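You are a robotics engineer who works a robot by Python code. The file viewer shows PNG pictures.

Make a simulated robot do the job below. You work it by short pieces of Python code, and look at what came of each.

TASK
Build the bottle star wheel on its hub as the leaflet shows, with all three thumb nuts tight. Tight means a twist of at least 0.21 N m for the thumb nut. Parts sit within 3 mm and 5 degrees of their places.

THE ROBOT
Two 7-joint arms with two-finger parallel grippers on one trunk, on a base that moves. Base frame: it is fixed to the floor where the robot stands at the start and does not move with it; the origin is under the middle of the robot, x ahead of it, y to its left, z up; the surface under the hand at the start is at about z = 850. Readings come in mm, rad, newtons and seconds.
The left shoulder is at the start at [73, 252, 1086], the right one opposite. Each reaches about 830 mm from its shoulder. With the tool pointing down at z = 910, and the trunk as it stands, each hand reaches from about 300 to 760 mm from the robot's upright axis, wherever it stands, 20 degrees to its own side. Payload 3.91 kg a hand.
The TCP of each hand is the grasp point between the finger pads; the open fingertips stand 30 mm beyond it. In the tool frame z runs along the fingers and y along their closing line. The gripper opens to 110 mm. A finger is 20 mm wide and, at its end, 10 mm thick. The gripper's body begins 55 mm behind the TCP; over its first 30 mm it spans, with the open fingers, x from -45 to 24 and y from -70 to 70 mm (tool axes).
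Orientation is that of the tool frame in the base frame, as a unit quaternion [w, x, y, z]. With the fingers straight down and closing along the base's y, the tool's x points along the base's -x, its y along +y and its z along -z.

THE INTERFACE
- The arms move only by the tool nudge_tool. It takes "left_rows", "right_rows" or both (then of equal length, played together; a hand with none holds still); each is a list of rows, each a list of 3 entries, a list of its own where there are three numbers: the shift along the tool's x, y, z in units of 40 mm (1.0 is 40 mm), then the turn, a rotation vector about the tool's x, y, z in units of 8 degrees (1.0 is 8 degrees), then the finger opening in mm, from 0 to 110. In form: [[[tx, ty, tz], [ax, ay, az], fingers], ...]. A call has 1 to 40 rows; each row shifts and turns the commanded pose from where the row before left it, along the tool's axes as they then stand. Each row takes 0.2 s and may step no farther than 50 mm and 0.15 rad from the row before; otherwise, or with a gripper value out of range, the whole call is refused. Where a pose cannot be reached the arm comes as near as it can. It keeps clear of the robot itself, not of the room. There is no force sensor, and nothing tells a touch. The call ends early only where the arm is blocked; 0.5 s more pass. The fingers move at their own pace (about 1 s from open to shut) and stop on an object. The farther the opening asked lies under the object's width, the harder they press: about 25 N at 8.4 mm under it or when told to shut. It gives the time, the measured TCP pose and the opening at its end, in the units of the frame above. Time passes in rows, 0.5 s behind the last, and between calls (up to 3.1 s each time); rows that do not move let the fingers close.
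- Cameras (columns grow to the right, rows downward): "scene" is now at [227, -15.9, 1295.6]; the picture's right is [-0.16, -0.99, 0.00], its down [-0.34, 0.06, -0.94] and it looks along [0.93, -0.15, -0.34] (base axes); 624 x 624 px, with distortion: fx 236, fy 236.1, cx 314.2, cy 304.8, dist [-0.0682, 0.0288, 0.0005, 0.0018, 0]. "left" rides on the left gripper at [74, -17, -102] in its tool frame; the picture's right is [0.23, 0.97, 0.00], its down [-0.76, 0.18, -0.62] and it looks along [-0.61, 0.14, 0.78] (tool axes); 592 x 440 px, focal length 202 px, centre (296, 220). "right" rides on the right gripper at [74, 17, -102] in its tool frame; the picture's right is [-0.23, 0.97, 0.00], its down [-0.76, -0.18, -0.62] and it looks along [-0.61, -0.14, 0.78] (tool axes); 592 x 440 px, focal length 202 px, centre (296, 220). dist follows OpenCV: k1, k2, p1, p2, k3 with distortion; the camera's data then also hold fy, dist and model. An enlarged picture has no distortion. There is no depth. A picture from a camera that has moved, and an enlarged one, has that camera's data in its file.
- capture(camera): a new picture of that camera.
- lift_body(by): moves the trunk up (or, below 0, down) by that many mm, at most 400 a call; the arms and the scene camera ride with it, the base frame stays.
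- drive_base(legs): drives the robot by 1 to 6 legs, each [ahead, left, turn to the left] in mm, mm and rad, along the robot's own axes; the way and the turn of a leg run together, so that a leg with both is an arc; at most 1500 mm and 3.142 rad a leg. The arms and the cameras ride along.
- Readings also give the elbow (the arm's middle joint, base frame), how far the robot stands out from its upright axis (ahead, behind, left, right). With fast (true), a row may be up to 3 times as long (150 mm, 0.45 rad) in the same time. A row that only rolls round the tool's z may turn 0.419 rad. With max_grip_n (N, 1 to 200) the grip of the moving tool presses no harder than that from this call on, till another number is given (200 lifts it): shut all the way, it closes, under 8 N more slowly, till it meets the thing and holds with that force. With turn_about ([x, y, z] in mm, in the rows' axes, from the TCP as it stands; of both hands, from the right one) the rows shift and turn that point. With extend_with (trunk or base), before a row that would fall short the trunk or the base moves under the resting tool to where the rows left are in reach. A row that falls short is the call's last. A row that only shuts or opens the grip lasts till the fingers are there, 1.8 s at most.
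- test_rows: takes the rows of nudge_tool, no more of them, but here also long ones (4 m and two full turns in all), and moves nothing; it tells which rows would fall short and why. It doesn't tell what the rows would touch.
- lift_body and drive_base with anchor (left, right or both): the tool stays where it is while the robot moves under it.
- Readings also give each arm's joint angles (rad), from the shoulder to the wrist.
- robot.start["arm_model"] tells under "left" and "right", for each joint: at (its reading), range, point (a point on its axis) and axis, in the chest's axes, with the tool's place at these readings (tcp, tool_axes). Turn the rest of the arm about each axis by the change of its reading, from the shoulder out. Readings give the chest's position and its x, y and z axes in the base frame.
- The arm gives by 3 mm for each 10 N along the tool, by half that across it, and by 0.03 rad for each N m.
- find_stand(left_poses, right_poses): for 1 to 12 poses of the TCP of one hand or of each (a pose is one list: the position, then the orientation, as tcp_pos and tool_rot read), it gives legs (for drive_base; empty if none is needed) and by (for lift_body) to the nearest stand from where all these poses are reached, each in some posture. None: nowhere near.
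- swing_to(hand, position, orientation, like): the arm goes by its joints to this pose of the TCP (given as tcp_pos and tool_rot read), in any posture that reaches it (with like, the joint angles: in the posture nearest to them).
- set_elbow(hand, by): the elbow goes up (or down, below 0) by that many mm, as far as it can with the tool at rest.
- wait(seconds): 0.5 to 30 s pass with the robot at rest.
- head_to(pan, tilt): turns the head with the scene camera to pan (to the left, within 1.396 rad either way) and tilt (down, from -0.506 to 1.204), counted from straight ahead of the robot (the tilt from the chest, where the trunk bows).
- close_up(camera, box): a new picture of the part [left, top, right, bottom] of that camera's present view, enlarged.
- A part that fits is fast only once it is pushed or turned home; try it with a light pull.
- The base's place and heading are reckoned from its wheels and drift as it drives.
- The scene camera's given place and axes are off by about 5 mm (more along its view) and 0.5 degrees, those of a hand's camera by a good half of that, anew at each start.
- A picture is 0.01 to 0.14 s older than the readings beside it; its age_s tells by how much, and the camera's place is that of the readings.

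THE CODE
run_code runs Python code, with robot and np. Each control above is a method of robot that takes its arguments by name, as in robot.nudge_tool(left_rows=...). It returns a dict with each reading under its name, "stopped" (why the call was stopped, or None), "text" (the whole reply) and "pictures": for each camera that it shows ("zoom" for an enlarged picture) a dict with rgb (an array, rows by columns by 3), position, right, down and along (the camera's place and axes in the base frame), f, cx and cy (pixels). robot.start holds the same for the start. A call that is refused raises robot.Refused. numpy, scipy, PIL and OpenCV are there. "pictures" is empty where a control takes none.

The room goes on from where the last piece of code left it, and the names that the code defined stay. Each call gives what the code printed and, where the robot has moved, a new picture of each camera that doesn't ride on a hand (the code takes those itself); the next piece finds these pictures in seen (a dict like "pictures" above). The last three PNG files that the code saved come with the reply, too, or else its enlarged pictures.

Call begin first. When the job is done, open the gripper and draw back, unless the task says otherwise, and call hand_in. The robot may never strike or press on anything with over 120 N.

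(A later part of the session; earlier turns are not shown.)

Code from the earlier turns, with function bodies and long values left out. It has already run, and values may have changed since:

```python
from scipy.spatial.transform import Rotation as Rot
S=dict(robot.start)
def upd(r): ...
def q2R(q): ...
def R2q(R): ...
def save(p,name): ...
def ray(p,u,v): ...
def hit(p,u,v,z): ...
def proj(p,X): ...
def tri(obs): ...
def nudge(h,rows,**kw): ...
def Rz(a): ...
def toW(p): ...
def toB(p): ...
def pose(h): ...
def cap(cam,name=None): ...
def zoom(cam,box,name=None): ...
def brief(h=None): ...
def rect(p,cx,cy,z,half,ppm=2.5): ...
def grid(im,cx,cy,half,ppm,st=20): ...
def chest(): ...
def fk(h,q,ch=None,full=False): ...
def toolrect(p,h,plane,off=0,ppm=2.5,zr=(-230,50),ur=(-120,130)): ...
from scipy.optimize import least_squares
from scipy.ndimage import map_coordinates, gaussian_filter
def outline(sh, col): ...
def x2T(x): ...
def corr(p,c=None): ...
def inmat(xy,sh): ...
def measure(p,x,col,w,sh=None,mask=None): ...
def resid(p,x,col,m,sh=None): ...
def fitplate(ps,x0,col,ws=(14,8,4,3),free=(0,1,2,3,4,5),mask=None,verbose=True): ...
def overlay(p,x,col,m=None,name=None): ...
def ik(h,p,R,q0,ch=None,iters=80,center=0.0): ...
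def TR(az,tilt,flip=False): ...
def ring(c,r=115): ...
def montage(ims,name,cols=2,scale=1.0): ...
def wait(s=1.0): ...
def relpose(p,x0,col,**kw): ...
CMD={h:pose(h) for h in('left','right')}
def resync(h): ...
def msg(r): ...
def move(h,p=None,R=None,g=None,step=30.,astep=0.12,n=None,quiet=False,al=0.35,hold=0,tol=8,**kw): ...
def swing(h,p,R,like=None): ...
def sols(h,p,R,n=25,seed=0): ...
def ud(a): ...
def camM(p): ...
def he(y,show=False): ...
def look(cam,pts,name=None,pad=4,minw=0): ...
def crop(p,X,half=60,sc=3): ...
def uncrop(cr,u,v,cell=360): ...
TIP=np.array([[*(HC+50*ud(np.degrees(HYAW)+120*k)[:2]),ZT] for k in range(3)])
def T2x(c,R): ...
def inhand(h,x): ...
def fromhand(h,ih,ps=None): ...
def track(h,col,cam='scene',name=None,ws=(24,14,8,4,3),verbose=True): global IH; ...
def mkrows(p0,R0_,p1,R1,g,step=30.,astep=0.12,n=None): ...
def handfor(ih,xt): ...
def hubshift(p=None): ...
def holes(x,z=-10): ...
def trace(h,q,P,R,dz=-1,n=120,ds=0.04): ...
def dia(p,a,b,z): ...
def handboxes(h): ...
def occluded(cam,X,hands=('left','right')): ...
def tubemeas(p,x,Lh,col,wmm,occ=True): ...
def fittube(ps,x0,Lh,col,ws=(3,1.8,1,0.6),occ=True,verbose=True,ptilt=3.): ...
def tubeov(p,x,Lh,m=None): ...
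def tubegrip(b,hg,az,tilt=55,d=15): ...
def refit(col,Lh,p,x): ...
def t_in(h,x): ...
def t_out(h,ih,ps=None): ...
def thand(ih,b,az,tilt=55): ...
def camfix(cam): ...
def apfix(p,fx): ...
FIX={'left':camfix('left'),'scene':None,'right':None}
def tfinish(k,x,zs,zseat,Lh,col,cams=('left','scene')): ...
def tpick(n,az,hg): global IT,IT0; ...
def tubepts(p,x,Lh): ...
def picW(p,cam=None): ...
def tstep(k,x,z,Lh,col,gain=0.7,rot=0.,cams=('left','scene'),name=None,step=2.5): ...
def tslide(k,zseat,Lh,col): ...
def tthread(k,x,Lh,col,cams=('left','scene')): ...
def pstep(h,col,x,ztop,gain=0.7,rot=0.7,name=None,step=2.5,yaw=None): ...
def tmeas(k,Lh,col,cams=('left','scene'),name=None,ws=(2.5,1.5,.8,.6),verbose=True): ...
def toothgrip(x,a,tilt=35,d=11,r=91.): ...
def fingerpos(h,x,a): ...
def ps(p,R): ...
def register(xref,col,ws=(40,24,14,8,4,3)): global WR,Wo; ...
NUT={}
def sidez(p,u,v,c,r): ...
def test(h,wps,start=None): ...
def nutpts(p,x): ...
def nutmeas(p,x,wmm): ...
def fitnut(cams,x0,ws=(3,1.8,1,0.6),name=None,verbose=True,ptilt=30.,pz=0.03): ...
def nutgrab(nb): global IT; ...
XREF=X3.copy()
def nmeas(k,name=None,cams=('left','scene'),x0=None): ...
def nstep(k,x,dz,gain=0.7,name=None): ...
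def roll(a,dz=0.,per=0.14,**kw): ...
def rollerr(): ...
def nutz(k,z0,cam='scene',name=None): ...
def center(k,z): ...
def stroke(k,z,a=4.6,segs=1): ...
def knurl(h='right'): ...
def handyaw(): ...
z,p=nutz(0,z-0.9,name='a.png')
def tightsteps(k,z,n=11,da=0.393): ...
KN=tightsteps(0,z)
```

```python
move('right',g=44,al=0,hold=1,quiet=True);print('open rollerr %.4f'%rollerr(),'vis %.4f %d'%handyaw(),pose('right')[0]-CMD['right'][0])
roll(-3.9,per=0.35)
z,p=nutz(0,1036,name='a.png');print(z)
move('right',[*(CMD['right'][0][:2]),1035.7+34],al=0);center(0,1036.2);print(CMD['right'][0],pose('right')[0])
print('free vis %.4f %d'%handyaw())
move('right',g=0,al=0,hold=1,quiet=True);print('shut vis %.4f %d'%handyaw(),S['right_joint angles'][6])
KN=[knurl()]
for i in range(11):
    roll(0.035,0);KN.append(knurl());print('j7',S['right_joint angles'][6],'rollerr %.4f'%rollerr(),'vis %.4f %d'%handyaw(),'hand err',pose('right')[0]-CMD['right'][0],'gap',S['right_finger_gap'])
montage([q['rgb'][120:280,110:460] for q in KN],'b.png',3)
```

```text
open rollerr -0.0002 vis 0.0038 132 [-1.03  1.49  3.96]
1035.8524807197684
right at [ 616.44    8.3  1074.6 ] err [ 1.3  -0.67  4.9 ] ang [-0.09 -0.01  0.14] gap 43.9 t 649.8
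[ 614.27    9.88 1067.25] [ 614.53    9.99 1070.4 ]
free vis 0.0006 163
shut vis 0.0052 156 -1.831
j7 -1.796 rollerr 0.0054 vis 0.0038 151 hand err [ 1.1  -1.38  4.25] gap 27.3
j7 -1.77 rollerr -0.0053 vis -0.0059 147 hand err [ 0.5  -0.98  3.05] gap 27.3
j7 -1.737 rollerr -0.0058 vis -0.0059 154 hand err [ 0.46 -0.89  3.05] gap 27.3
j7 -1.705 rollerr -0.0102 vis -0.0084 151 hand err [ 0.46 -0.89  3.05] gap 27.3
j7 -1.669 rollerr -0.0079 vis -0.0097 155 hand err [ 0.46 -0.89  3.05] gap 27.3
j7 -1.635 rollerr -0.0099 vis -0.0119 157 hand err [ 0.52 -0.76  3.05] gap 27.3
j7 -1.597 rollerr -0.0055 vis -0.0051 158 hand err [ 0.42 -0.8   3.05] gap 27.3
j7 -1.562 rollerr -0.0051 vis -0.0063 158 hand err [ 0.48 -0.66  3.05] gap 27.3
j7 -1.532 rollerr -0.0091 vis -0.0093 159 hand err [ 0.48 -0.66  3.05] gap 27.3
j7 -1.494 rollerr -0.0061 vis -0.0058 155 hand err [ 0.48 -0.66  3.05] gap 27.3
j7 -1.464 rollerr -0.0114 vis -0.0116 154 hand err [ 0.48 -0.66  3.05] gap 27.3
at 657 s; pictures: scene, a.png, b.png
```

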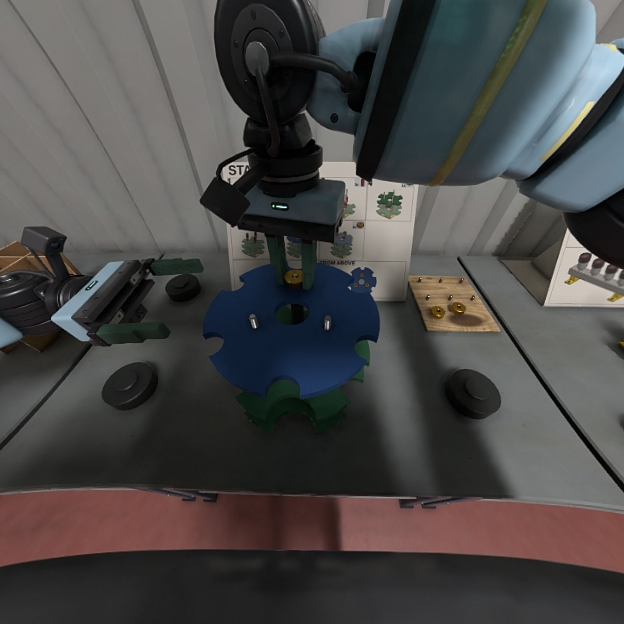

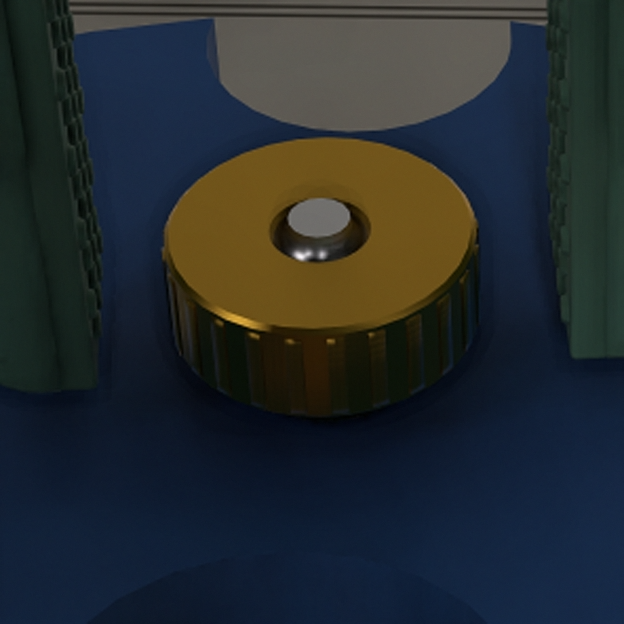

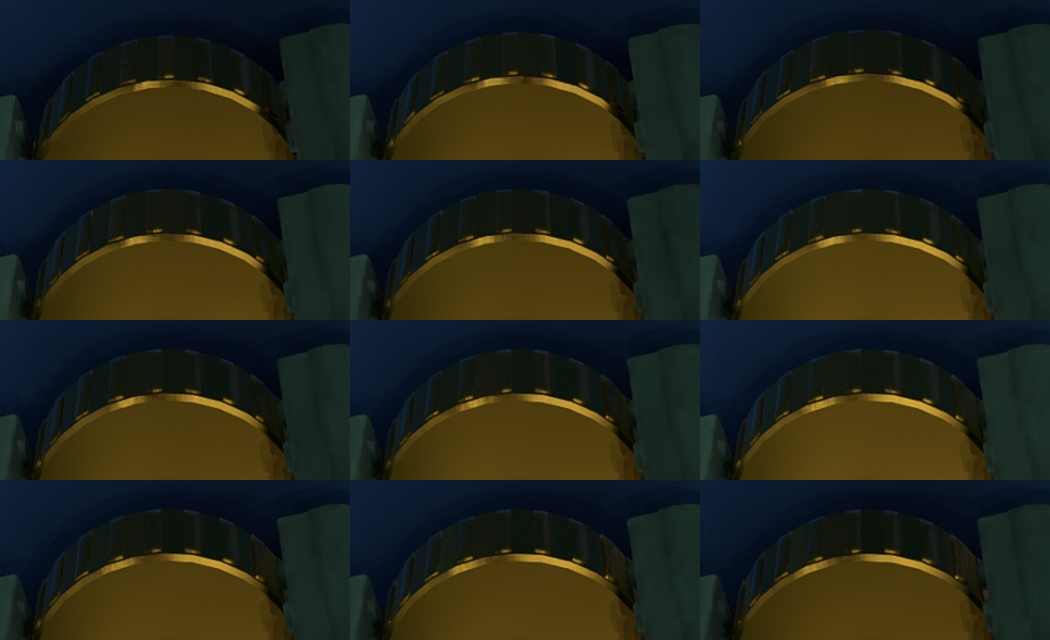

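```python
KN=[knurl()]
for i in range(11):
    roll(0.087,0);KN.append(knurl());print('j7',S['right_joint angles'][6],'rollerr %.4f'%rollerr(),'vis %.4f %d'%handyaw(),'hand err',pose('right')[0]-CMD['right'][0],'gap',S['right_finger_gap'])
montage([q['rgb'][120:280,110:460] for q in KN],'b.png',3)
```

```text
j7 -1.372 rollerr -0.0021 vis -0.0019 156 hand err [ 0.49 -0.44  3.05] gap 27.3
j7 -1.288 rollerr -0.0040 vis -0.0052 150 hand err [ 0.49 -0.44  2.95] gap 27.3
j7 -1.204 rollerr -0.0069 vis -0.0082 142 hand err [0.18 0.3  2.85] gap 27.3
j7 -1.122 rollerr -0.0098 vis -0.0105 151 hand err [0.24 0.43 2.85] gap 27.3
j7 -1.035 rollerr -0.0045 vis -0.0047 152 hand err [0.33 0.47 2.85] gap 27.3
j7 -0.96 rollerr -0.0122 vis -0.0132 148 hand err [0.29 0.56 2.85] gap 27.3
j7 -0.871 rollerr -0.0104 vis -0.0109 151 hand err [0.38 0.6  2.85] gap 27.3
j7 -0.792 rollerr -0.0162 vis -0.0160 149 hand err [-0.1   1.48  3.05] gap 28.0
j7 -0.7 rollerr -0.0082 vis -0.0090 146 hand err [0.77 0.44 3.35] gap 28.5
j7 -0.613 rollerr -0.0017 vis -0.0028 156 hand err [0.9  0.38 3.85] gap 29.0
j7 -0.531 rollerr -0.0067 vis -0.0075 168 hand err [0.65 2.01 3.55] gap 29.1
at 663 s; pictures: scene, b.png
```

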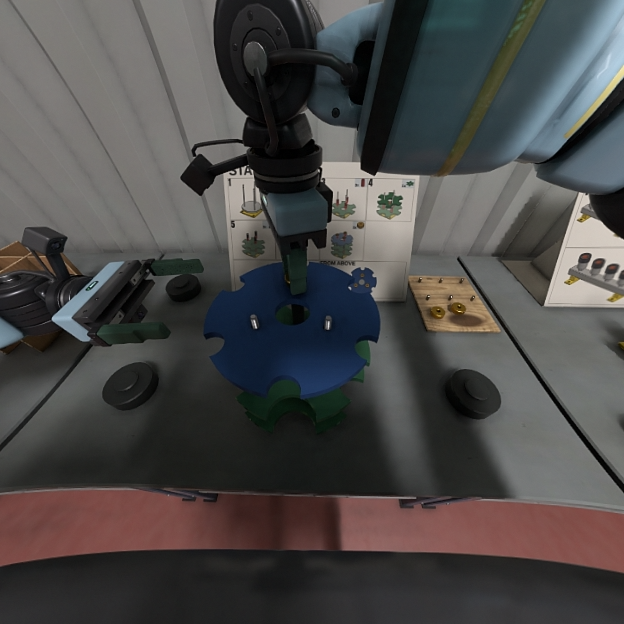

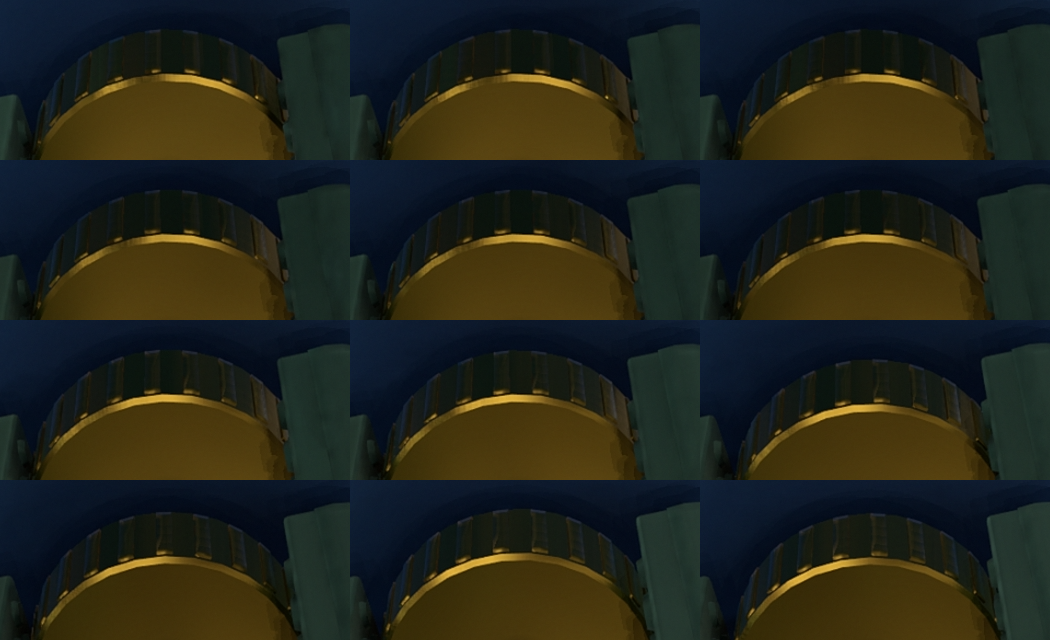

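```python
def knurlphase(p,k):
    """angle of the ribs in the room (deg, modulo one rib), from a hand picture"""
    x=fitnut(('right',),np.r_[pose('right')[0][:2],1035.8,0,0],verbose=False,ptilt=300.)
    o=p['position']-x[:3];a0=np.arctan2(o[1],o[0]);A=a0+np.radians(np.arange(-45,45,0.25))
    g=p['rgb'].astype(float).sum(2);pr=0
    for z in np.arange(14.4,15.5,0.25):
        uv=proj(p,x[:3]+np.c_[15.1*np.cos(A),15.1*np.sin(A),np.full(len(A),z)]);pr=pr+map_coordinates(g,[uv[:,1]-.5,uv[:,0]-.5],order=1)
    pr=pr-gaussian_filter(pr,30);c=(pr*np.hanning(len(A))*np.exp(1j*24*A)).sum()
    return np.degrees(np.angle(c))/24%15
for i in range(12):
    roll(0.087,0);print('rollerr %.4f'%rollerr(),'gap',S['right_finger_gap'],'rib angle %.1f'%knurlphase(knurl(),0))
move('right',g=44,al=0,hold=1,quiet=True);print('open rollerr %.4f'%rollerr(),'rib angle %.1f'%knurlphase(knurl(),0))
resync('right');move('right',CMD['right'][0]+[0,0,55],step=12)
z,p=nutz(0,1036,name='a.png');print(z)
look('left',np.r_[ring(TIP[0]-[0,0,22],25),ring(TIP[0]+[0,0,3],25)],'b.png');
```

```text
rollerr -0.0003 gap 29.0 rib angle 3.9
rollerr -0.0004 gap 28.7 rib angle 3.9
rollerr 0.0054 gap 28.2 rib angle 3.6
rollerr 0.0049 gap 27.3 rib angle 3.6
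rollerr -0.0094 gap 27.3 rib angle 3.5
rollerr -0.0113 gap 28.2 rib angle 3.2
rollerr -0.0061 gap 28.4 rib angle 3.2
rollerr -0.0035 gap 28.7 rib angle 2.9
rollerr -0.0044 gap 29.4 rib angle 2.9
rollerr -0.0040 gap 29.4 rib angle 2.9
rollerr -0.0012 gap 28.7 rib angle 2.8
rollerr 0.0025 gap 28.4 rib angle 2.8
open rollerr 0.0025 rib angle 3.0
right at [ 613.63   10.59 1127.4 ] err [-1.43  0.81  1.2 ] ang [ 0.09  0.07 -0.  ] gap 44.3 t 672.8
1035.7932391957895
at 673 s; pictures: scene, a.png, b.png
```

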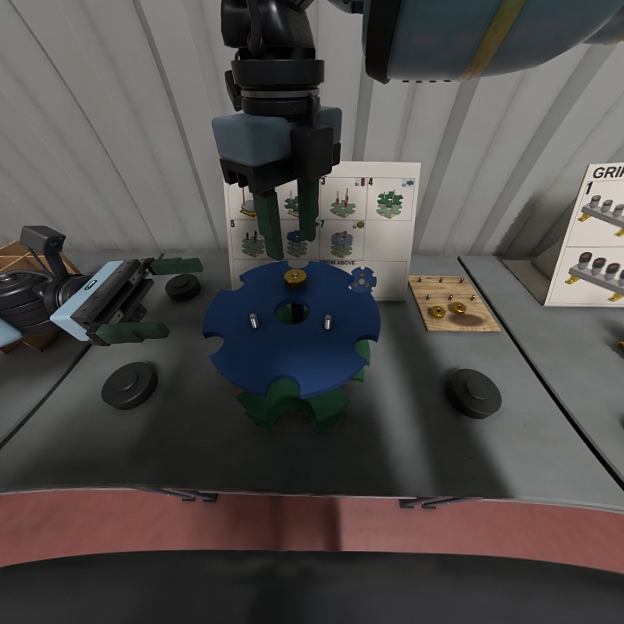

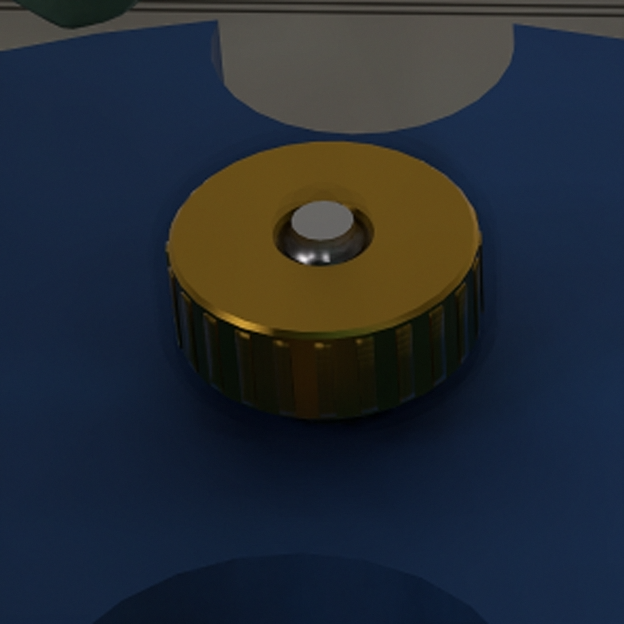

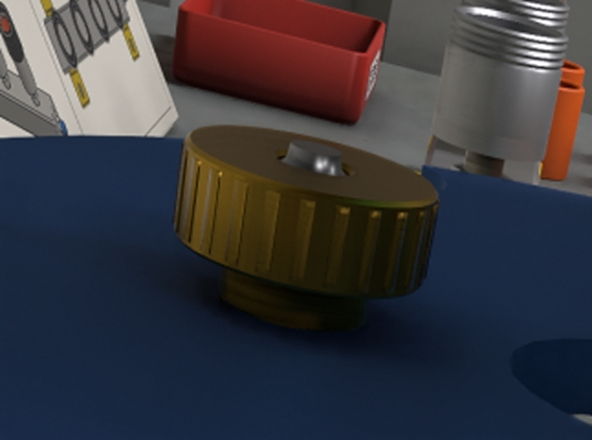

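```python
def nutfetch(n,az):
    nb=np.r_[NUT[n][:2],858.8,0,0];gR=TR(az,0,True)
    move('right',[660,-250,1125],gR,g=44);move('right',[*nb[:2],1000]);move('right',[*nb[:2],925],step=20)
    x=fitnut(('right',),nb,pz=2.,ptilt=300.)
    if np.linalg.norm(x[:2]-nb[:2])>3: raise RuntimeError('nut moved')
    move('right',[*nb[:2],892.7],gR,step=5)
    nutgrab(nb)
    move('right',[nb[0]-10,nb[1]-5,1010]);move('right',[660,-250,1125],TR(70,0,True))
nutfetch('n1',52)
IT=(np.array([0.,0,33.5]),np.array([0,0,-1.]))
move('right',[*TIP[1,:2],1120],TR(140,0,True));brief('right')
```

```text
right at [ 659.61 -249.36 1122.6 ] err [-0.39  0.64 -2.4 ] ang [ 0.32 -0.04 -0.18] gap 44.3 t 675.5
right at [ 726.62 -343.96  997.8 ] err [ 0.53  0.43 -2.2 ] ang [ 0.21 -0.03  0.47] gap 44.3 t 677.6
right at [ 726.77 -344.33  926.3 ] err [0.68 0.06 1.3 ] ang [0.07 0.07 0.3 ] gap 44.3 t 679.2
nut bottom [ 727.01 -343.43  860.65] tilt [ 0. -0.] n [66] med 0.06 mm
right at [ 725.79 -343.55  892.3 ] err [-0.3   0.84 -0.4 ] ang [-0.09 -0.07 -0.07] gap 44.3 t 681.5
[ 0.06 -0.63 32.36]
right at [ 725.88 -343.51  892.2 ] err [-0.1   0.59 -0.36] ang [-0.06 -0.05 -0.05] gap 28.9 t 682.4
(array([-0.04, -0.35, 32.21]), array([-0.,  0., -1.]))
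right at [ 726.72 -344.46  914.5 ] err [ 0.73 -0.36 -0.06] ang [-0.06 -0.05 -0.05] gap 28.9 t 684.4
nut bottom [ 726.11 -344.61  881.55] tilt [ 0. -0.] n [49] med 0.05 mm
(array([-0.48, -0.45, 32.94]), array([-0.,  0., -1.]))
right at [ 718.67 -350.35 1010.4 ] err [ 2.58 -0.96  0.4 ] ang [-0.06 -0.05 -0.05] gap 28.9 t 686.0
right at [ 661.23 -248.57 1125.7 ] err [1.23 1.43 0.7 ] ang [-0.16 -0.   -0.26] gap 28.9 t 688.0
right at [ 537.17   54.76 1121.1 ] err [-3.32  0.55  1.1 ] ang [0.02 0.11 0.18] gap 28.9 t 690.9
right [ 537.17   54.76 1121.1 ] z [-0.  0. -1.] x [-0.77  0.64  0.  ] gap 28.9 j [ 2.6   0.01 -1.43  1.5  -1.08  1.74 -0.88] elb [ 514.21 -246.84 1245.9 ]
at 691 s; pictures: scene, a.png
```

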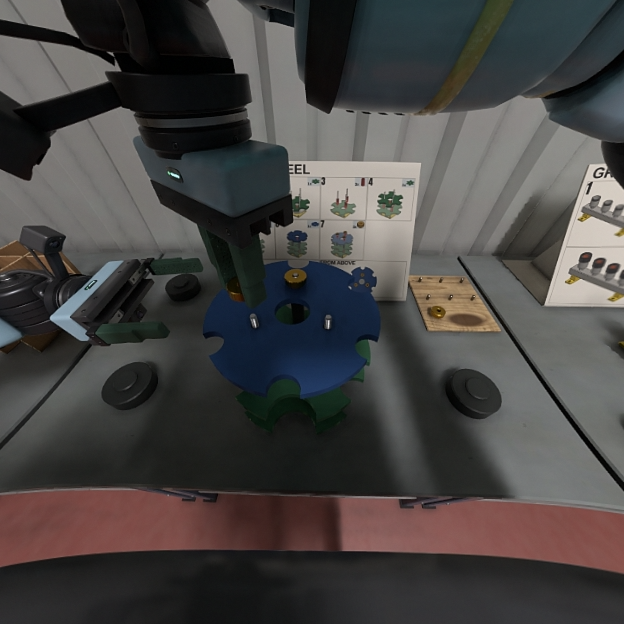

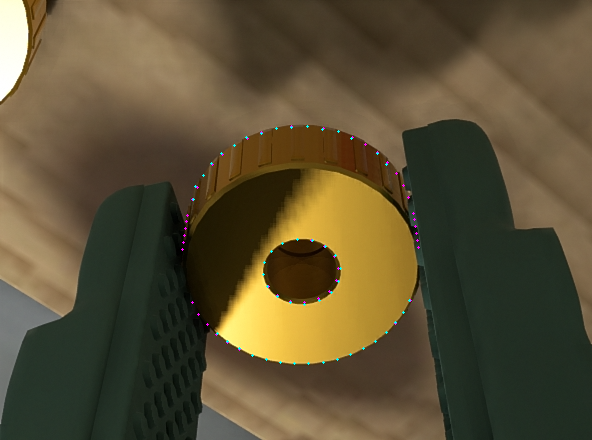

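```python
def nutplace(k,az):
    move('right',[*TIP[k,:2],1100],TR(az,0,True),astep=0.14);brief('right')
    FIX['left']=camfix('left')
    x=nmeas(k,'b.png')
    x=nstep(k,x,1059.5-x[2])
    for i in range(6):
        x=nstep(k,x,1056.5-x[2])
        if np.linalg.norm(x[:2]-TIP[k,:2])<0.8: break
    else: raise RuntimeError('not centred')
    off=x[2]-(CMD['right'][0][2]-33.5)
    for dz in (-3,-3,-3,-3,-2,-1.5,-1.5,-1.2,-1.2):
        x=nstep(k,x,dz,gain=0.3,name='a.png')
        if x[2]-(CMD['right'][0][2]-33.5)-off>2.2: break
    return x
x=nutplace(1,225)
```

```text
right at [ 540.58   54.13 1100.4 ] err [ 0.09 -0.08  0.4 ] ang [ 0.13  0.22 -0.24] gap 28.9 t 693.9
right [ 540.58   54.13 1100.4 ] z [-0.  0. -1.] x [-0.71 -0.7   0.  ] gap 28.9 j [ 2.51  0.02 -1.38  1.54 -1.16  1.76 -2.32] elb [ 522.83 -245.92 1218.9 ]
left fix at tips [ 0.32 -1.1   1.19] n 181
off [-0.67 -0.73] z 1066.54 tilt [-0.54  0.15] cmd z 1066.6 hand err [ 0.06 -0.05  0.26] gap 28.9
off [ 0.83 -0.75] z 1058.14 tilt [-0.72  0.27] cmd z 1059.6 hand err [ 0.57 -0.58 -1.8 ] gap 28.9
off [-0.8   0.45] z 1057.29 tilt [-0.58  0.28] cmd z 1058.0 hand err [ 0.12 -0.46 -0.86] gap 28.9
off [-0.63  0.69] z 1055.89 tilt [-0.58  0.24] cmd z 1057.2 hand err [-0.89 -0.12 -1.67] gap 28.9
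off [ 0.43 -0.53] z 1056.63 tilt [-0.5   0.23] cmd z 1057.8 hand err [-0.4  -1.31 -1.09] gap 28.9
off [-0.44 -0.33] z 1054.51 tilt [-0.58  0.31] cmd z 1054.8 hand err [ 0.   -0.59 -0.99] gap 28.9
off [-0.26 -0.31] z 1051.55 tilt [-0.56  0.26] cmd z 1051.8 hand err [-0.22 -1.49 -1.79] gap 28.9
off [-0.42  0.2 ] z 1048.04 tilt [-0.47  0.4 ] cmd z 1048.8 hand err [-0.95 -0.55 -1.09] gap 28.9
off [-0.15  0.47] z 1045.14 tilt [-0.22  0.24] cmd z 1045.8 hand err [ 0.4   0.13 -2.19] gap 28.9
off [-0.07  0.3 ] z 1042.46 tilt [-0.13  0.4 ] cmd z 1043.8 hand err [-0.48 -0.08 -2.29] gap 28.9
off [0.15 0.03] z 1040.81 tilt [-0.24  0.25] cmd z 1042.3 hand err [-0.37 -0.8  -1.99] gap 28.9
off [-0.22 -0.06] z 1041.15 tilt [0.01 0.46] cmd z 1040.8 hand err [-0.33 -0.79 -0.49] gap 28.9
off [0.01 0.02] z 1040.98 tilt [-0.05  0.36] cmd z 1039.6 hand err [-0.35 -0.9   0.71] gap 28.9
at 702 s; pictures: scene, b.png, a.png
```

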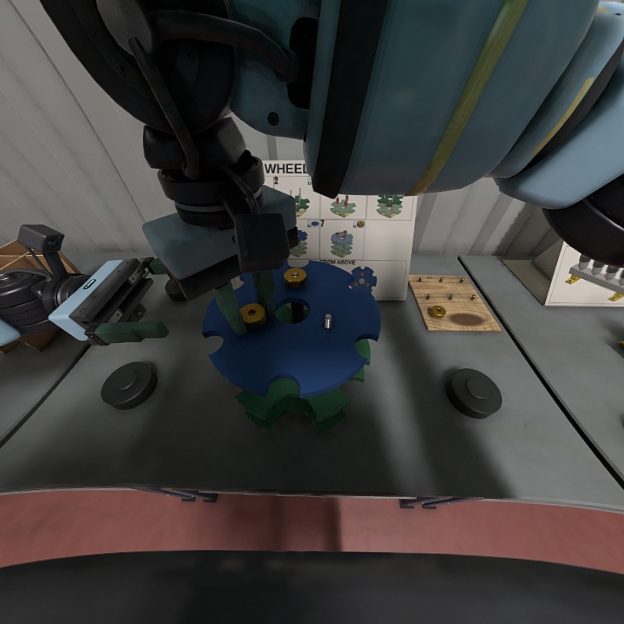

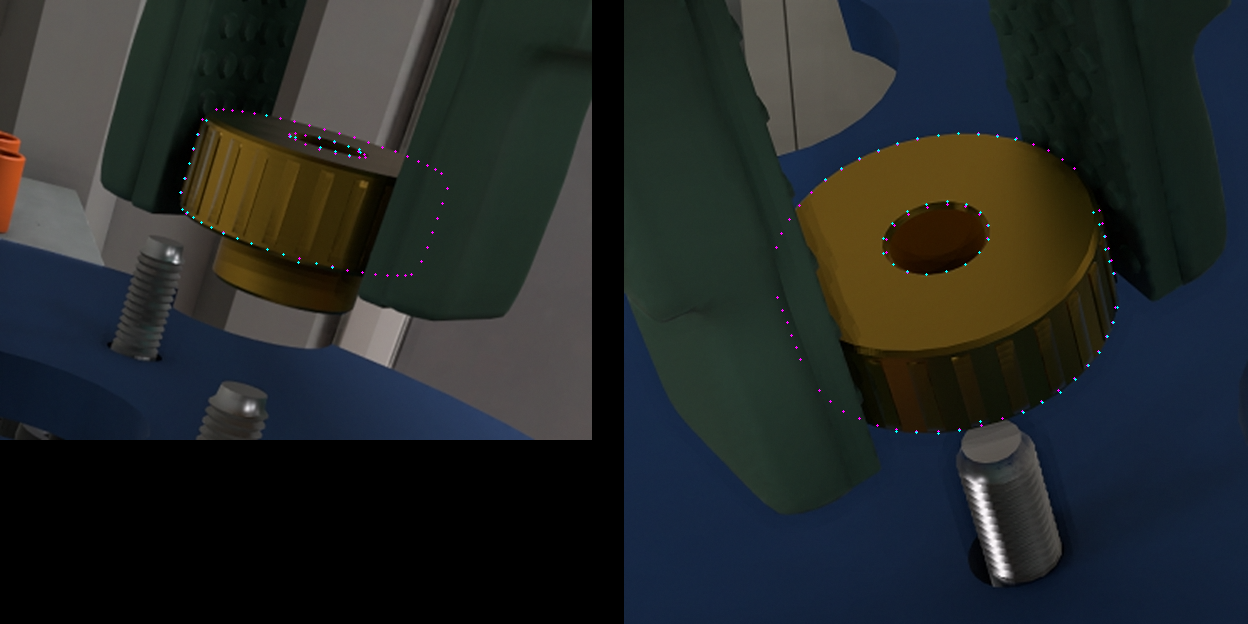

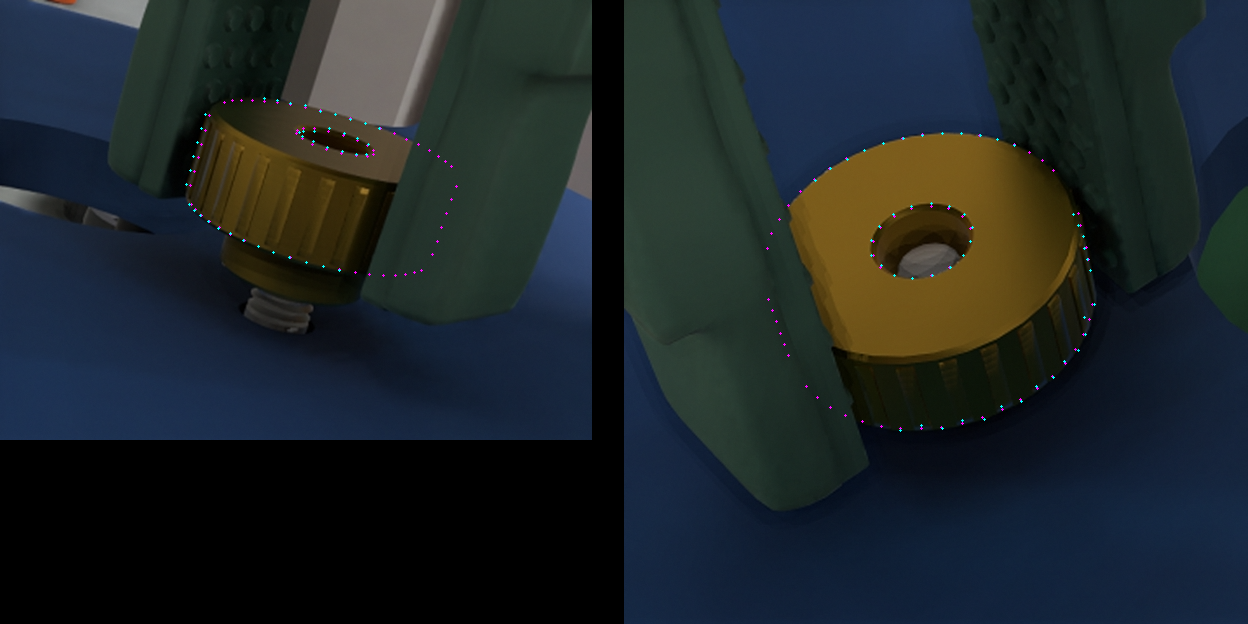

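```python
def center(k,z):
    tgt=np.r_[TIP[k,:2],z+33.3]
    for i in range(3):
        P,R=CMD['right'];CMD['right']=(P+0.5*(pose('right')[0]-P),R)
        if i and np.linalg.norm(pose('right')[0]-tgt)<1.2: break
        move('right',tgt,al=0,quiet=True)
def firststroke(k):
    roll(4.6,0.5);print('j7',S['right_joint angles'][6],'hand err',pose('right')[0]-CMD['right'][0],'gap',S['right_finger_gap'])
    move('right',g=44,al=0,hold=1,quiet=True);roll(-4.6,per=0.35)
    z,p=nutz(k,1040,name='a.png');print('nut z %.2f'%z);return z
z=firststroke(1)
for i in range(3): z=stroke(1,z)
```

```text
j7 2.183 hand err [-0.62 -0.8   0.11] gap 29.1
nut z 1040.06
   j7 2.196 rollerr 0.0060 hand err [ 1.9  -0.83 -0.32] gap 26.8
   open: j7 2.196 rollerr 0.0016
nut z 1039.08
   j7 2.199 rollerr 0.0060 hand err [ 1.89 -1.97 -0.08] gap 27.2
   open: j7 2.199 rollerr 0.0043
nut z 1038.12
   j7 2.199 rollerr 0.0061 hand err [ 1.86 -0.09  0.21] gap 27.4
   open: j7 2.196 rollerr 0.0043
nut z 1037.23
at 751 s; pictures: scene, a.png
```

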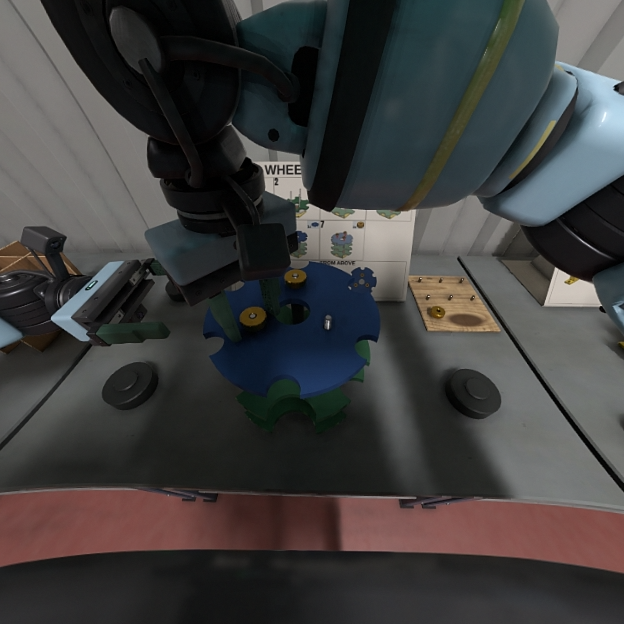

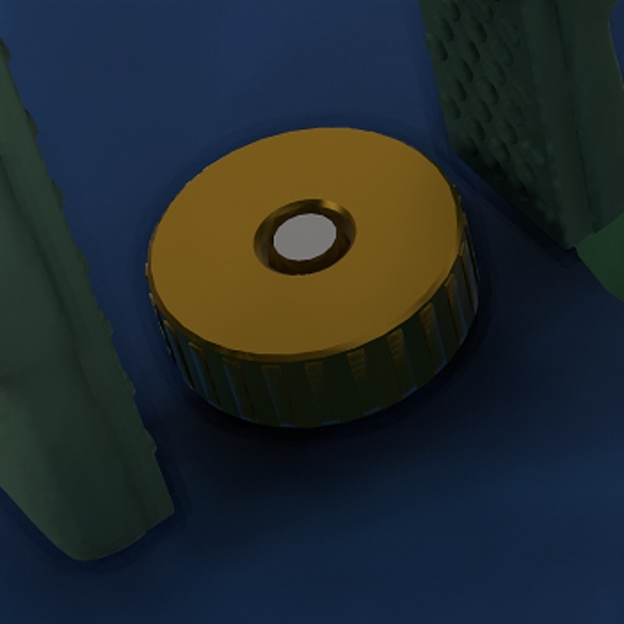

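```python
z=stroke(1,z)
def tighten(k,z,a0,n):
    center(k,z);print('free rollerr %.4f'%rollerr());move('right',g=0,al=0,hold=1,quiet=True)
    if a0>0: roll(a0,a0*0.2)
    out=[];last=knurlphase(knurl(),k)
    for i in range(n):
        roll(0.087,0);ph=knurlphase(knurl(),k);d=(last-ph+5)%15-5;last=ph
        out.append('lag %.4f gap %.1f nut turned %.1f'%(-rollerr(),S['right_finger_gap'],d))
        if S['right_joint angles'][6]>2.35: break
    print('\n'.join(out))
    move('right',g=44,al=0,hold=1,quiet=True);print('open rollerr %.4f'%rollerr(),'j7',S['right_joint angles'][6])
tighten(1,z,max(0,(z-1035.85)/0.199-1.4),36)
```

```text
j7 2.203 rollerr 0.0105 hand err [0.51 0.75 1.98] gap 27.1
   open: j7 2.197 rollerr 0.0033
nut z 1036.21
free rollerr 0.0027
lag -0.0039 gap 27.0 nut turned 4.8
lag -0.0053 gap 27.0 nut turned 4.9
lag -0.0011 gap 27.0 nut turned 5.1
lag -0.0056 gap 27.0 nut turned 5.2
lag 0.0014 gap 27.0 nut turned 4.7
lag -0.0004 gap 27.0 nut turned 4.8
lag -0.0019 gap 27.0 nut turned 5.4
lag -0.0060 gap 27.0 nut turned 5.2
lag -0.0015 gap 27.0 nut turned 4.5
lag -0.0003 gap 27.0 nut turned 5.2
lag -0.0019 gap 27.0 nut turned 4.9
lag -0.0000 gap 27.0 nut turned 4.3
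lag -0.0040 gap 27.0 nut turned 5.0
lag 0.0037 gap 27.0 nut turned 4.9
lag 0.0023 gap 27.0 nut turned 4.1
lag -0.0015 gap 27.0 nut turned 5.0
lag -0.0022 gap 27.0 nut turned 4.9
lag 0.0027 gap 27.0 nut turned 4.3
lag 0.0033 gap 27.0 nut turned 4.6
lag 0.0025 gap 27.0 nut turned 4.7
lag 0.0023 gap 27.0 nut turned 5.3
lag 0.0033 gap 27.0 nut turned 4.7
lag 0.0031 gap 27.0 nut turned 5.6
lag 0.0040 gap 27.0 nut turned 5.1
lag 0.0051 gap 27.0 nut turned 4.4
lag 0.0017 gap 27.0 nut turned 5.7
lag 0.0081 gap 27.0 nut turned 4.7
lag 0.0078 gap 27.0 nut turned 5.1
lag 0.0063 gap 27.0 nut turned 5.3
lag -0.0018 gap 27.0 nut turned 4.7
lag 0.0032 gap 27.0 nut turned 4.9
lag 0.0090 gap 27.0 nut turned 4.8
lag 0.0009 gap 27.0 nut turned 5.6
lag 0.0057 gap 27.0 nut turned 4.3
lag 0.0105 gap 27.0 nut turned 4.8
lag 0.0075 gap 27.0 nut turned 5.3
open rollerr -0.0035 j7 1.159
at 788 s; pictures: scene, a.png
```

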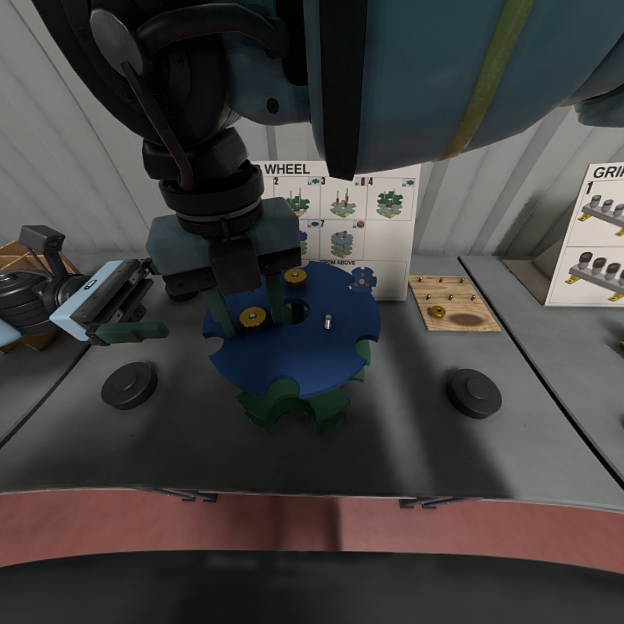

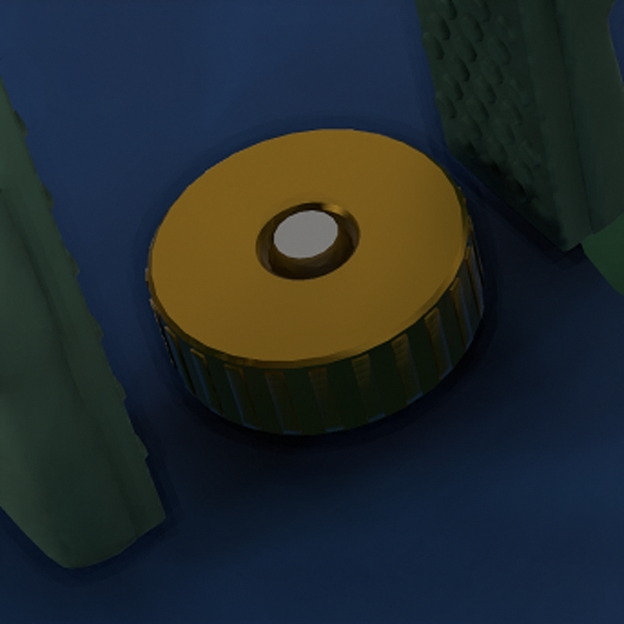

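```python
roll(-np.pi*0.75,per=0.35)
tighten(1,1035.8,0,26)
z,p=nutz(1,1036,name='a.png');print(z)
```

```text
free rollerr 0.0024
lag 0.0095 gap 27.1 nut turned 4.2
lag 0.0132 gap 27.1 nut turned 5.1
lag 0.0089 gap 27.1 nut turned 4.7
lag 0.0105 gap 27.1 nut turned 4.7
lag 0.0109 gap 27.1 nut turned 5.0
lag 0.0095 gap 27.1 nut turned 4.4
lag 0.0084 gap 27.1 nut turned 4.4
lag 0.0146 gap 27.5 nut turned 3.0
lag 0.0125 gap 28.6 nut turned -0.3
lag 0.0089 gap 28.7 nut turned -0.1
lag 0.0066 gap 29.1 nut turned -0.1
lag 0.0051 gap 29.2 nut turned 0.5
lag 0.0033 gap 29.2 nut turned -0.1
lag 0.0004 gap 28.6 nut turned 0.3
lag -0.0049 gap 28.1 nut turned -0.0
lag 0.0024 gap 27.5 nut turned -0.2
lag 0.0116 gap 27.6 nut turned 0.3
lag 0.0117 gap 28.3 nut turned 0.3
lag 0.0088 gap 28.5 nut turned 0.2
lag 0.0098 gap 29.4 nut turned -0.2
lag 0.0036 gap 29.5 nut turned -0.1
lag 0.0062 gap 28.9 nut turned 0.2
lag 0.0018 gap 28.8 nut turned 0.0
lag 0.0019 gap 28.2 nut turned 0.0
lag -0.0015 gap 27.2 nut turned -0.2
lag 0.0174 gap 27.3 nut turned 0.3
open rollerr -0.0013 j7 1.077
1035.5493898525663
at 808 s; pictures: scene, a.png
```

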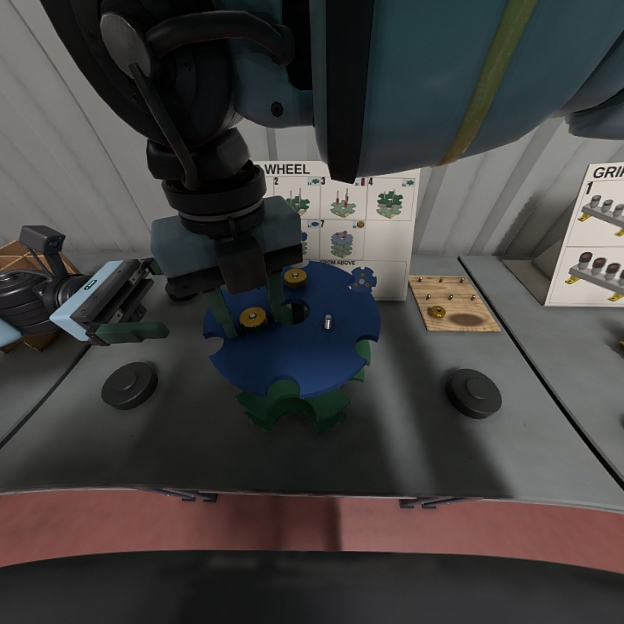

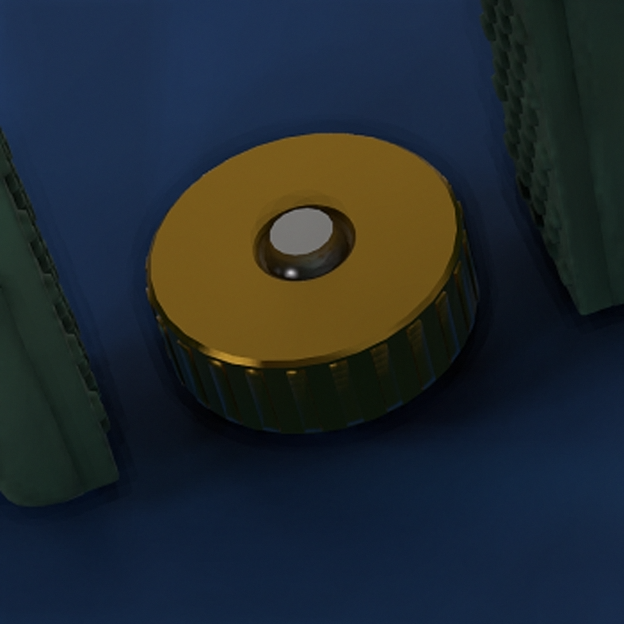

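```python
resync('right');move('right',CMD['right'][0]+[0,0,55],step=12)
nutfetch('n0',15)
IT=(np.array([0.,0,33.5]),np.array([0,0,-1.]))
move('right',[*TIP[2,:2],1120],TR(140,0,True));brief('right')
x=nutplace(2,225)
```

```text
right at [ 539.78   54.23 1124.4 ] err [-0.98  0.78  0.5 ] ang [0. 0. 0.] gap 44.1 t 810.1
right at [ 660.41 -248.7  1125.5 ] err [0.41 1.3  0.5 ] ang [ 0.04 -0.11  0.29] gap 44.1 t 813.3
right at [ 714.8  -292.51 1001.2 ] err [ 0.93 -0.82  1.2 ] ang [-0.01  0.04  0.19] gap 44.1 t 815.0
right at [ 715.7  -291.81  925.9 ] err [ 1.82 -0.12  0.9 ] ang [ 0.03 -0.08  0.12] gap 44.1 t 816.7
nut bottom [ 715.77 -292.69  863.79] tilt [-0.  0.] n [56] med 0.06 mm
right at [ 712.39 -291.68  893.5 ] err [-1.48  0.01  0.8 ] ang [ 0.    0.   -0.17] gap 44.1 t 818.6
[ 2.78  0.45 31.36]
[ 0.24 -0.64 31.32]
right at [ 714.9  -292.47  893.7 ] err [-0.7  -1.01  0.72] ang [ 0.    0.   -0.11] gap 29.0 t 820.4
(array([ 0.36, -0.08, 31.23]), array([ 0., -0., -1.]))
right at [ 713.84 -290.75  914.4 ] err [-1.75  0.71 -0.58] ang [ 0.    0.   -0.23] gap 29.0 t 822.2
nut bottom [ 712.73 -291.56  880.82] tilt [-0.  0.] n [43] med 0.10 mm
(array([-1.28,  0.51, 33.58]), array([ 0., -0., -1.]))
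right at [ 705.06 -294.88 1009.8 ] err [ 1.18  1.81 -0.2 ] ang [ 0.    0.   -0.11] gap 29.0 t 823.9
right at [ 659.78 -251.57 1123.6 ] err [-0.22 -1.57 -1.4 ] ang [-0.24 -0.09 -0.11] gap 29.0 t 826.6
right at [ 539.81  -30.29 1119.9 ] err [ 0.63  2.09 -0.1 ] ang [ 0.13  0.1  -0.07] gap 29.0 t 829.7
right [ 539.81  -30.29 1119.9 ] z [-0.  0. -1.] x [-0.77  0.64  0.  ] gap 29.0 j [ 2.56  0.27 -1.4   1.75 -1.08  1.76 -0.88] elb [ 510.36 -329.86 1237.3 ]
right at [ 540.22  -32.29 1099.  ] err [ 1.04  0.09 -1.  ] ang [-0.16  0.03  0.23] gap 29.0 t 832.7
right [ 540.22  -32.29 1099.  ] z [-0. -0. -1.] x [-0.7  -0.71  0.  ] gap 29.0 j [ 2.48  0.27 -1.38  1.79 -1.14  1.77 -2.33] elb [ 521.85 -333.69 1216.5 ]
left fix at tips [-0.34 -1.02  0.66] n 178
off [-0.08  0.07] z 1064.22 tilt [-0.08 -0.12] cmd z 1066.2 hand err [ 0.67  0.06 -0.65] gap 29.0
off [-0.27  0.49] z 1061.38 tilt [-0.02  0.24] cmd z 1061.4 hand err [-0.54 -0.49  0.67] gap 29.0
off [-0.78  0.83] z 1056.35 tilt [-1.16  0.1 ] cmd z 1056.6 hand err [ 0.45  0.13 -0.35] gap 29.0
off [0.45 0.73] z 1057.00 tilt [-1.05  0.16] cmd z 1056.7 hand err [0.61 0.58 2.  ] gap 29.0
off [-0.32 -0.22] z 1056.68 tilt [-0.12  0.17] cmd z 1056.2 hand err [-0.58  0.56  1.6 ] gap 29.0
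off [-0.42 -0.37] z 1052.89 tilt [-1.11  0.14] cmd z 1053.2 hand err [-0.06  1.08  0.1 ] gap 29.0
off [-0.05  0.41] z 1050.87 tilt [-1.08  0.34] cmd z 1050.2 hand err [-1.05  0.71  1.  ] gap 29.0
off [0.27 0.08] z 1048.05 tilt [-1.06  0.29] cmd z 1047.2 hand err [0.18 0.71 0.9 ] gap 29.0
off [0.55 0.51] z 1045.32 tilt [-0.11  0.19] cmd z 1044.2 hand err [-1.4   1.34  2.2 ] gap 29.0
off [-0.46  0.51] z 1042.61 tilt [-0.01  1.67] cmd z 1042.2 hand err [0.09 2.7  2.  ] gap 29.0
off [-0.6   0.09] z 1041.18 tilt [-0.01  0.92] cmd z 1040.7 hand err [-1.4   0.66  1.8 ] gap 29.0
off [-0.38  0.01] z 1041.32 tilt [-0.7   0.02] cmd z 1039.2 hand err [-1.58  0.68  3.3 ] gap 29.0
off [0.63 0.03] z 1041.04 tilt [ 0.46 -0.83] cmd z 1038.0 hand err [-1.78  0.65  4.5 ] gap 29.0
at 840 s; pictures: scene, b.png, a.png
```

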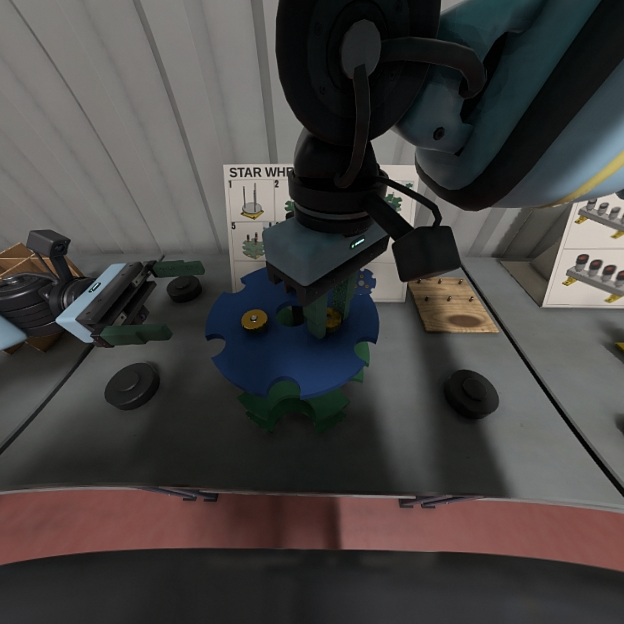

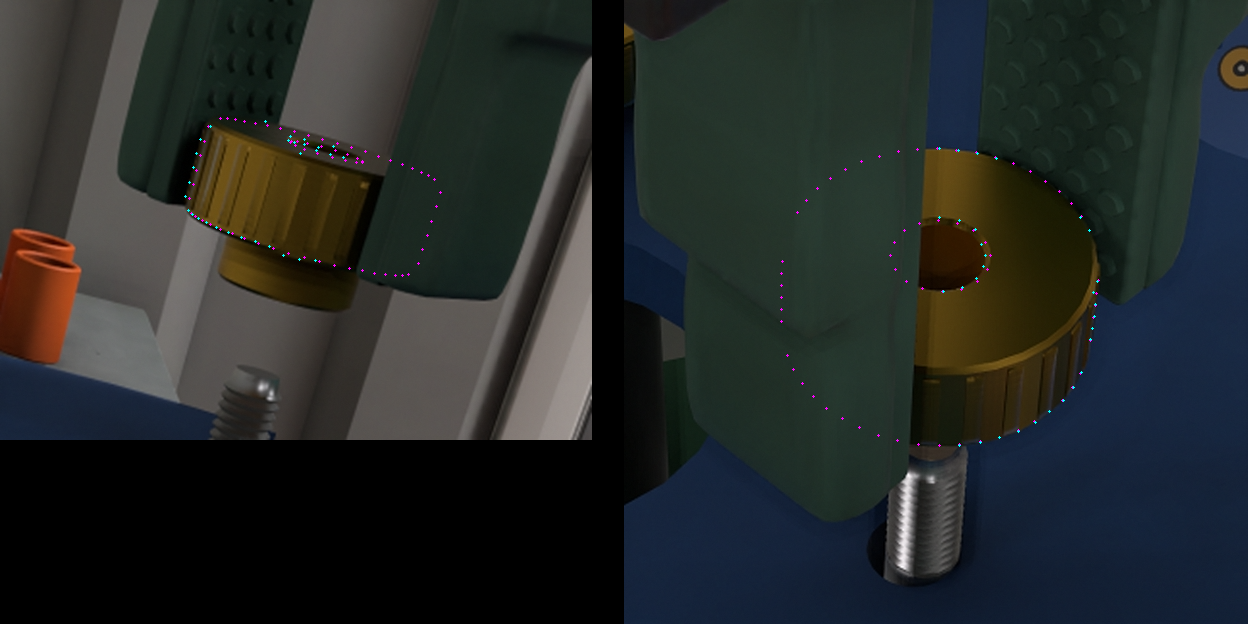

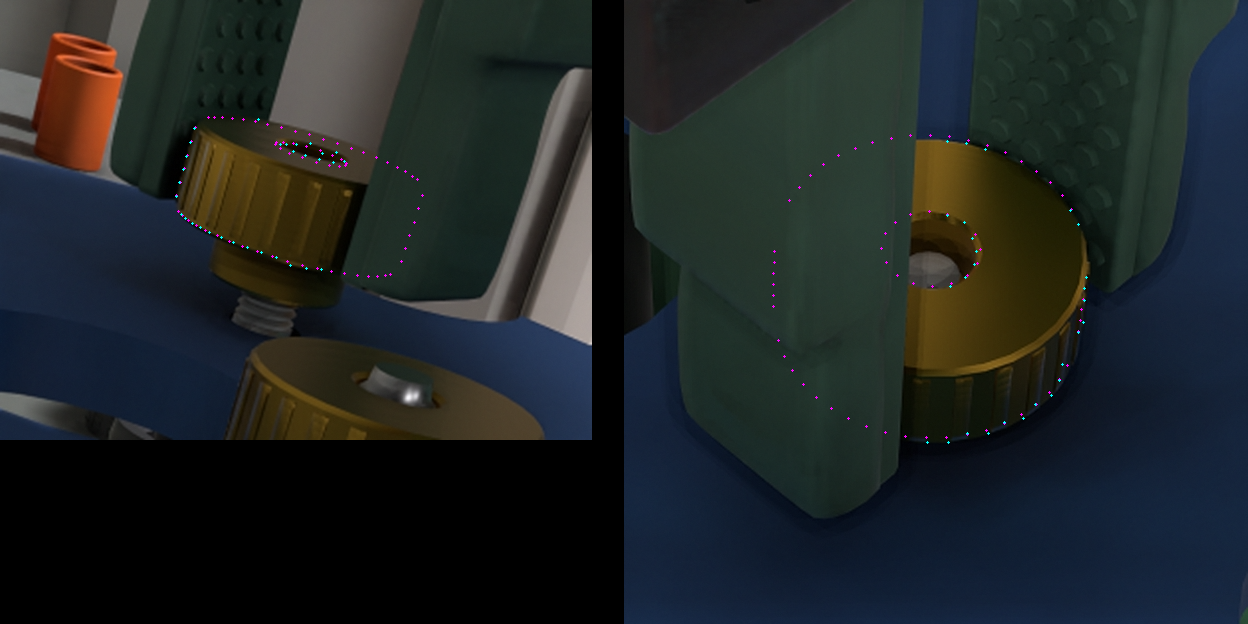

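```python
move('right',CMD['right'][0]+[-0.7,0.3,1.0],al=0,quiet=True)
z=firststroke(2)
for i in range(4):
    z0=z;z=stroke(2,z)
    if z0-z<0.5: print('not sinking');break
```

```text
j7 2.187 hand err [0.08 0.95 1.7 ] gap 29.1
nut z 1040.11
   j7 2.19 rollerr 0.0072 hand err [ 2.19 -0.71  1.36] gap 29.3
   open: j7 2.189 rollerr 0.0072
nut z 1039.28
   j7 2.19 rollerr 0.0089 hand err [-0.91 -0.56  0.63] gap 27.3
   open: j7 2.185 rollerr 0.0017
nut z 1038.25
   j7 2.19 rollerr 0.0089 hand err [ 1.54  0.2  -0.91] gap 27.3
   open: j7 2.189 rollerr 0.0045
nut z 1037.33
   j7 2.203 rollerr 0.0117 hand err [ 0.02 -0.06  0.3 ] gap 27.2
   open: j7 2.196 rollerr 0.0045
nut z 1036.42
at 902 s; pictures: scene, a.png
```

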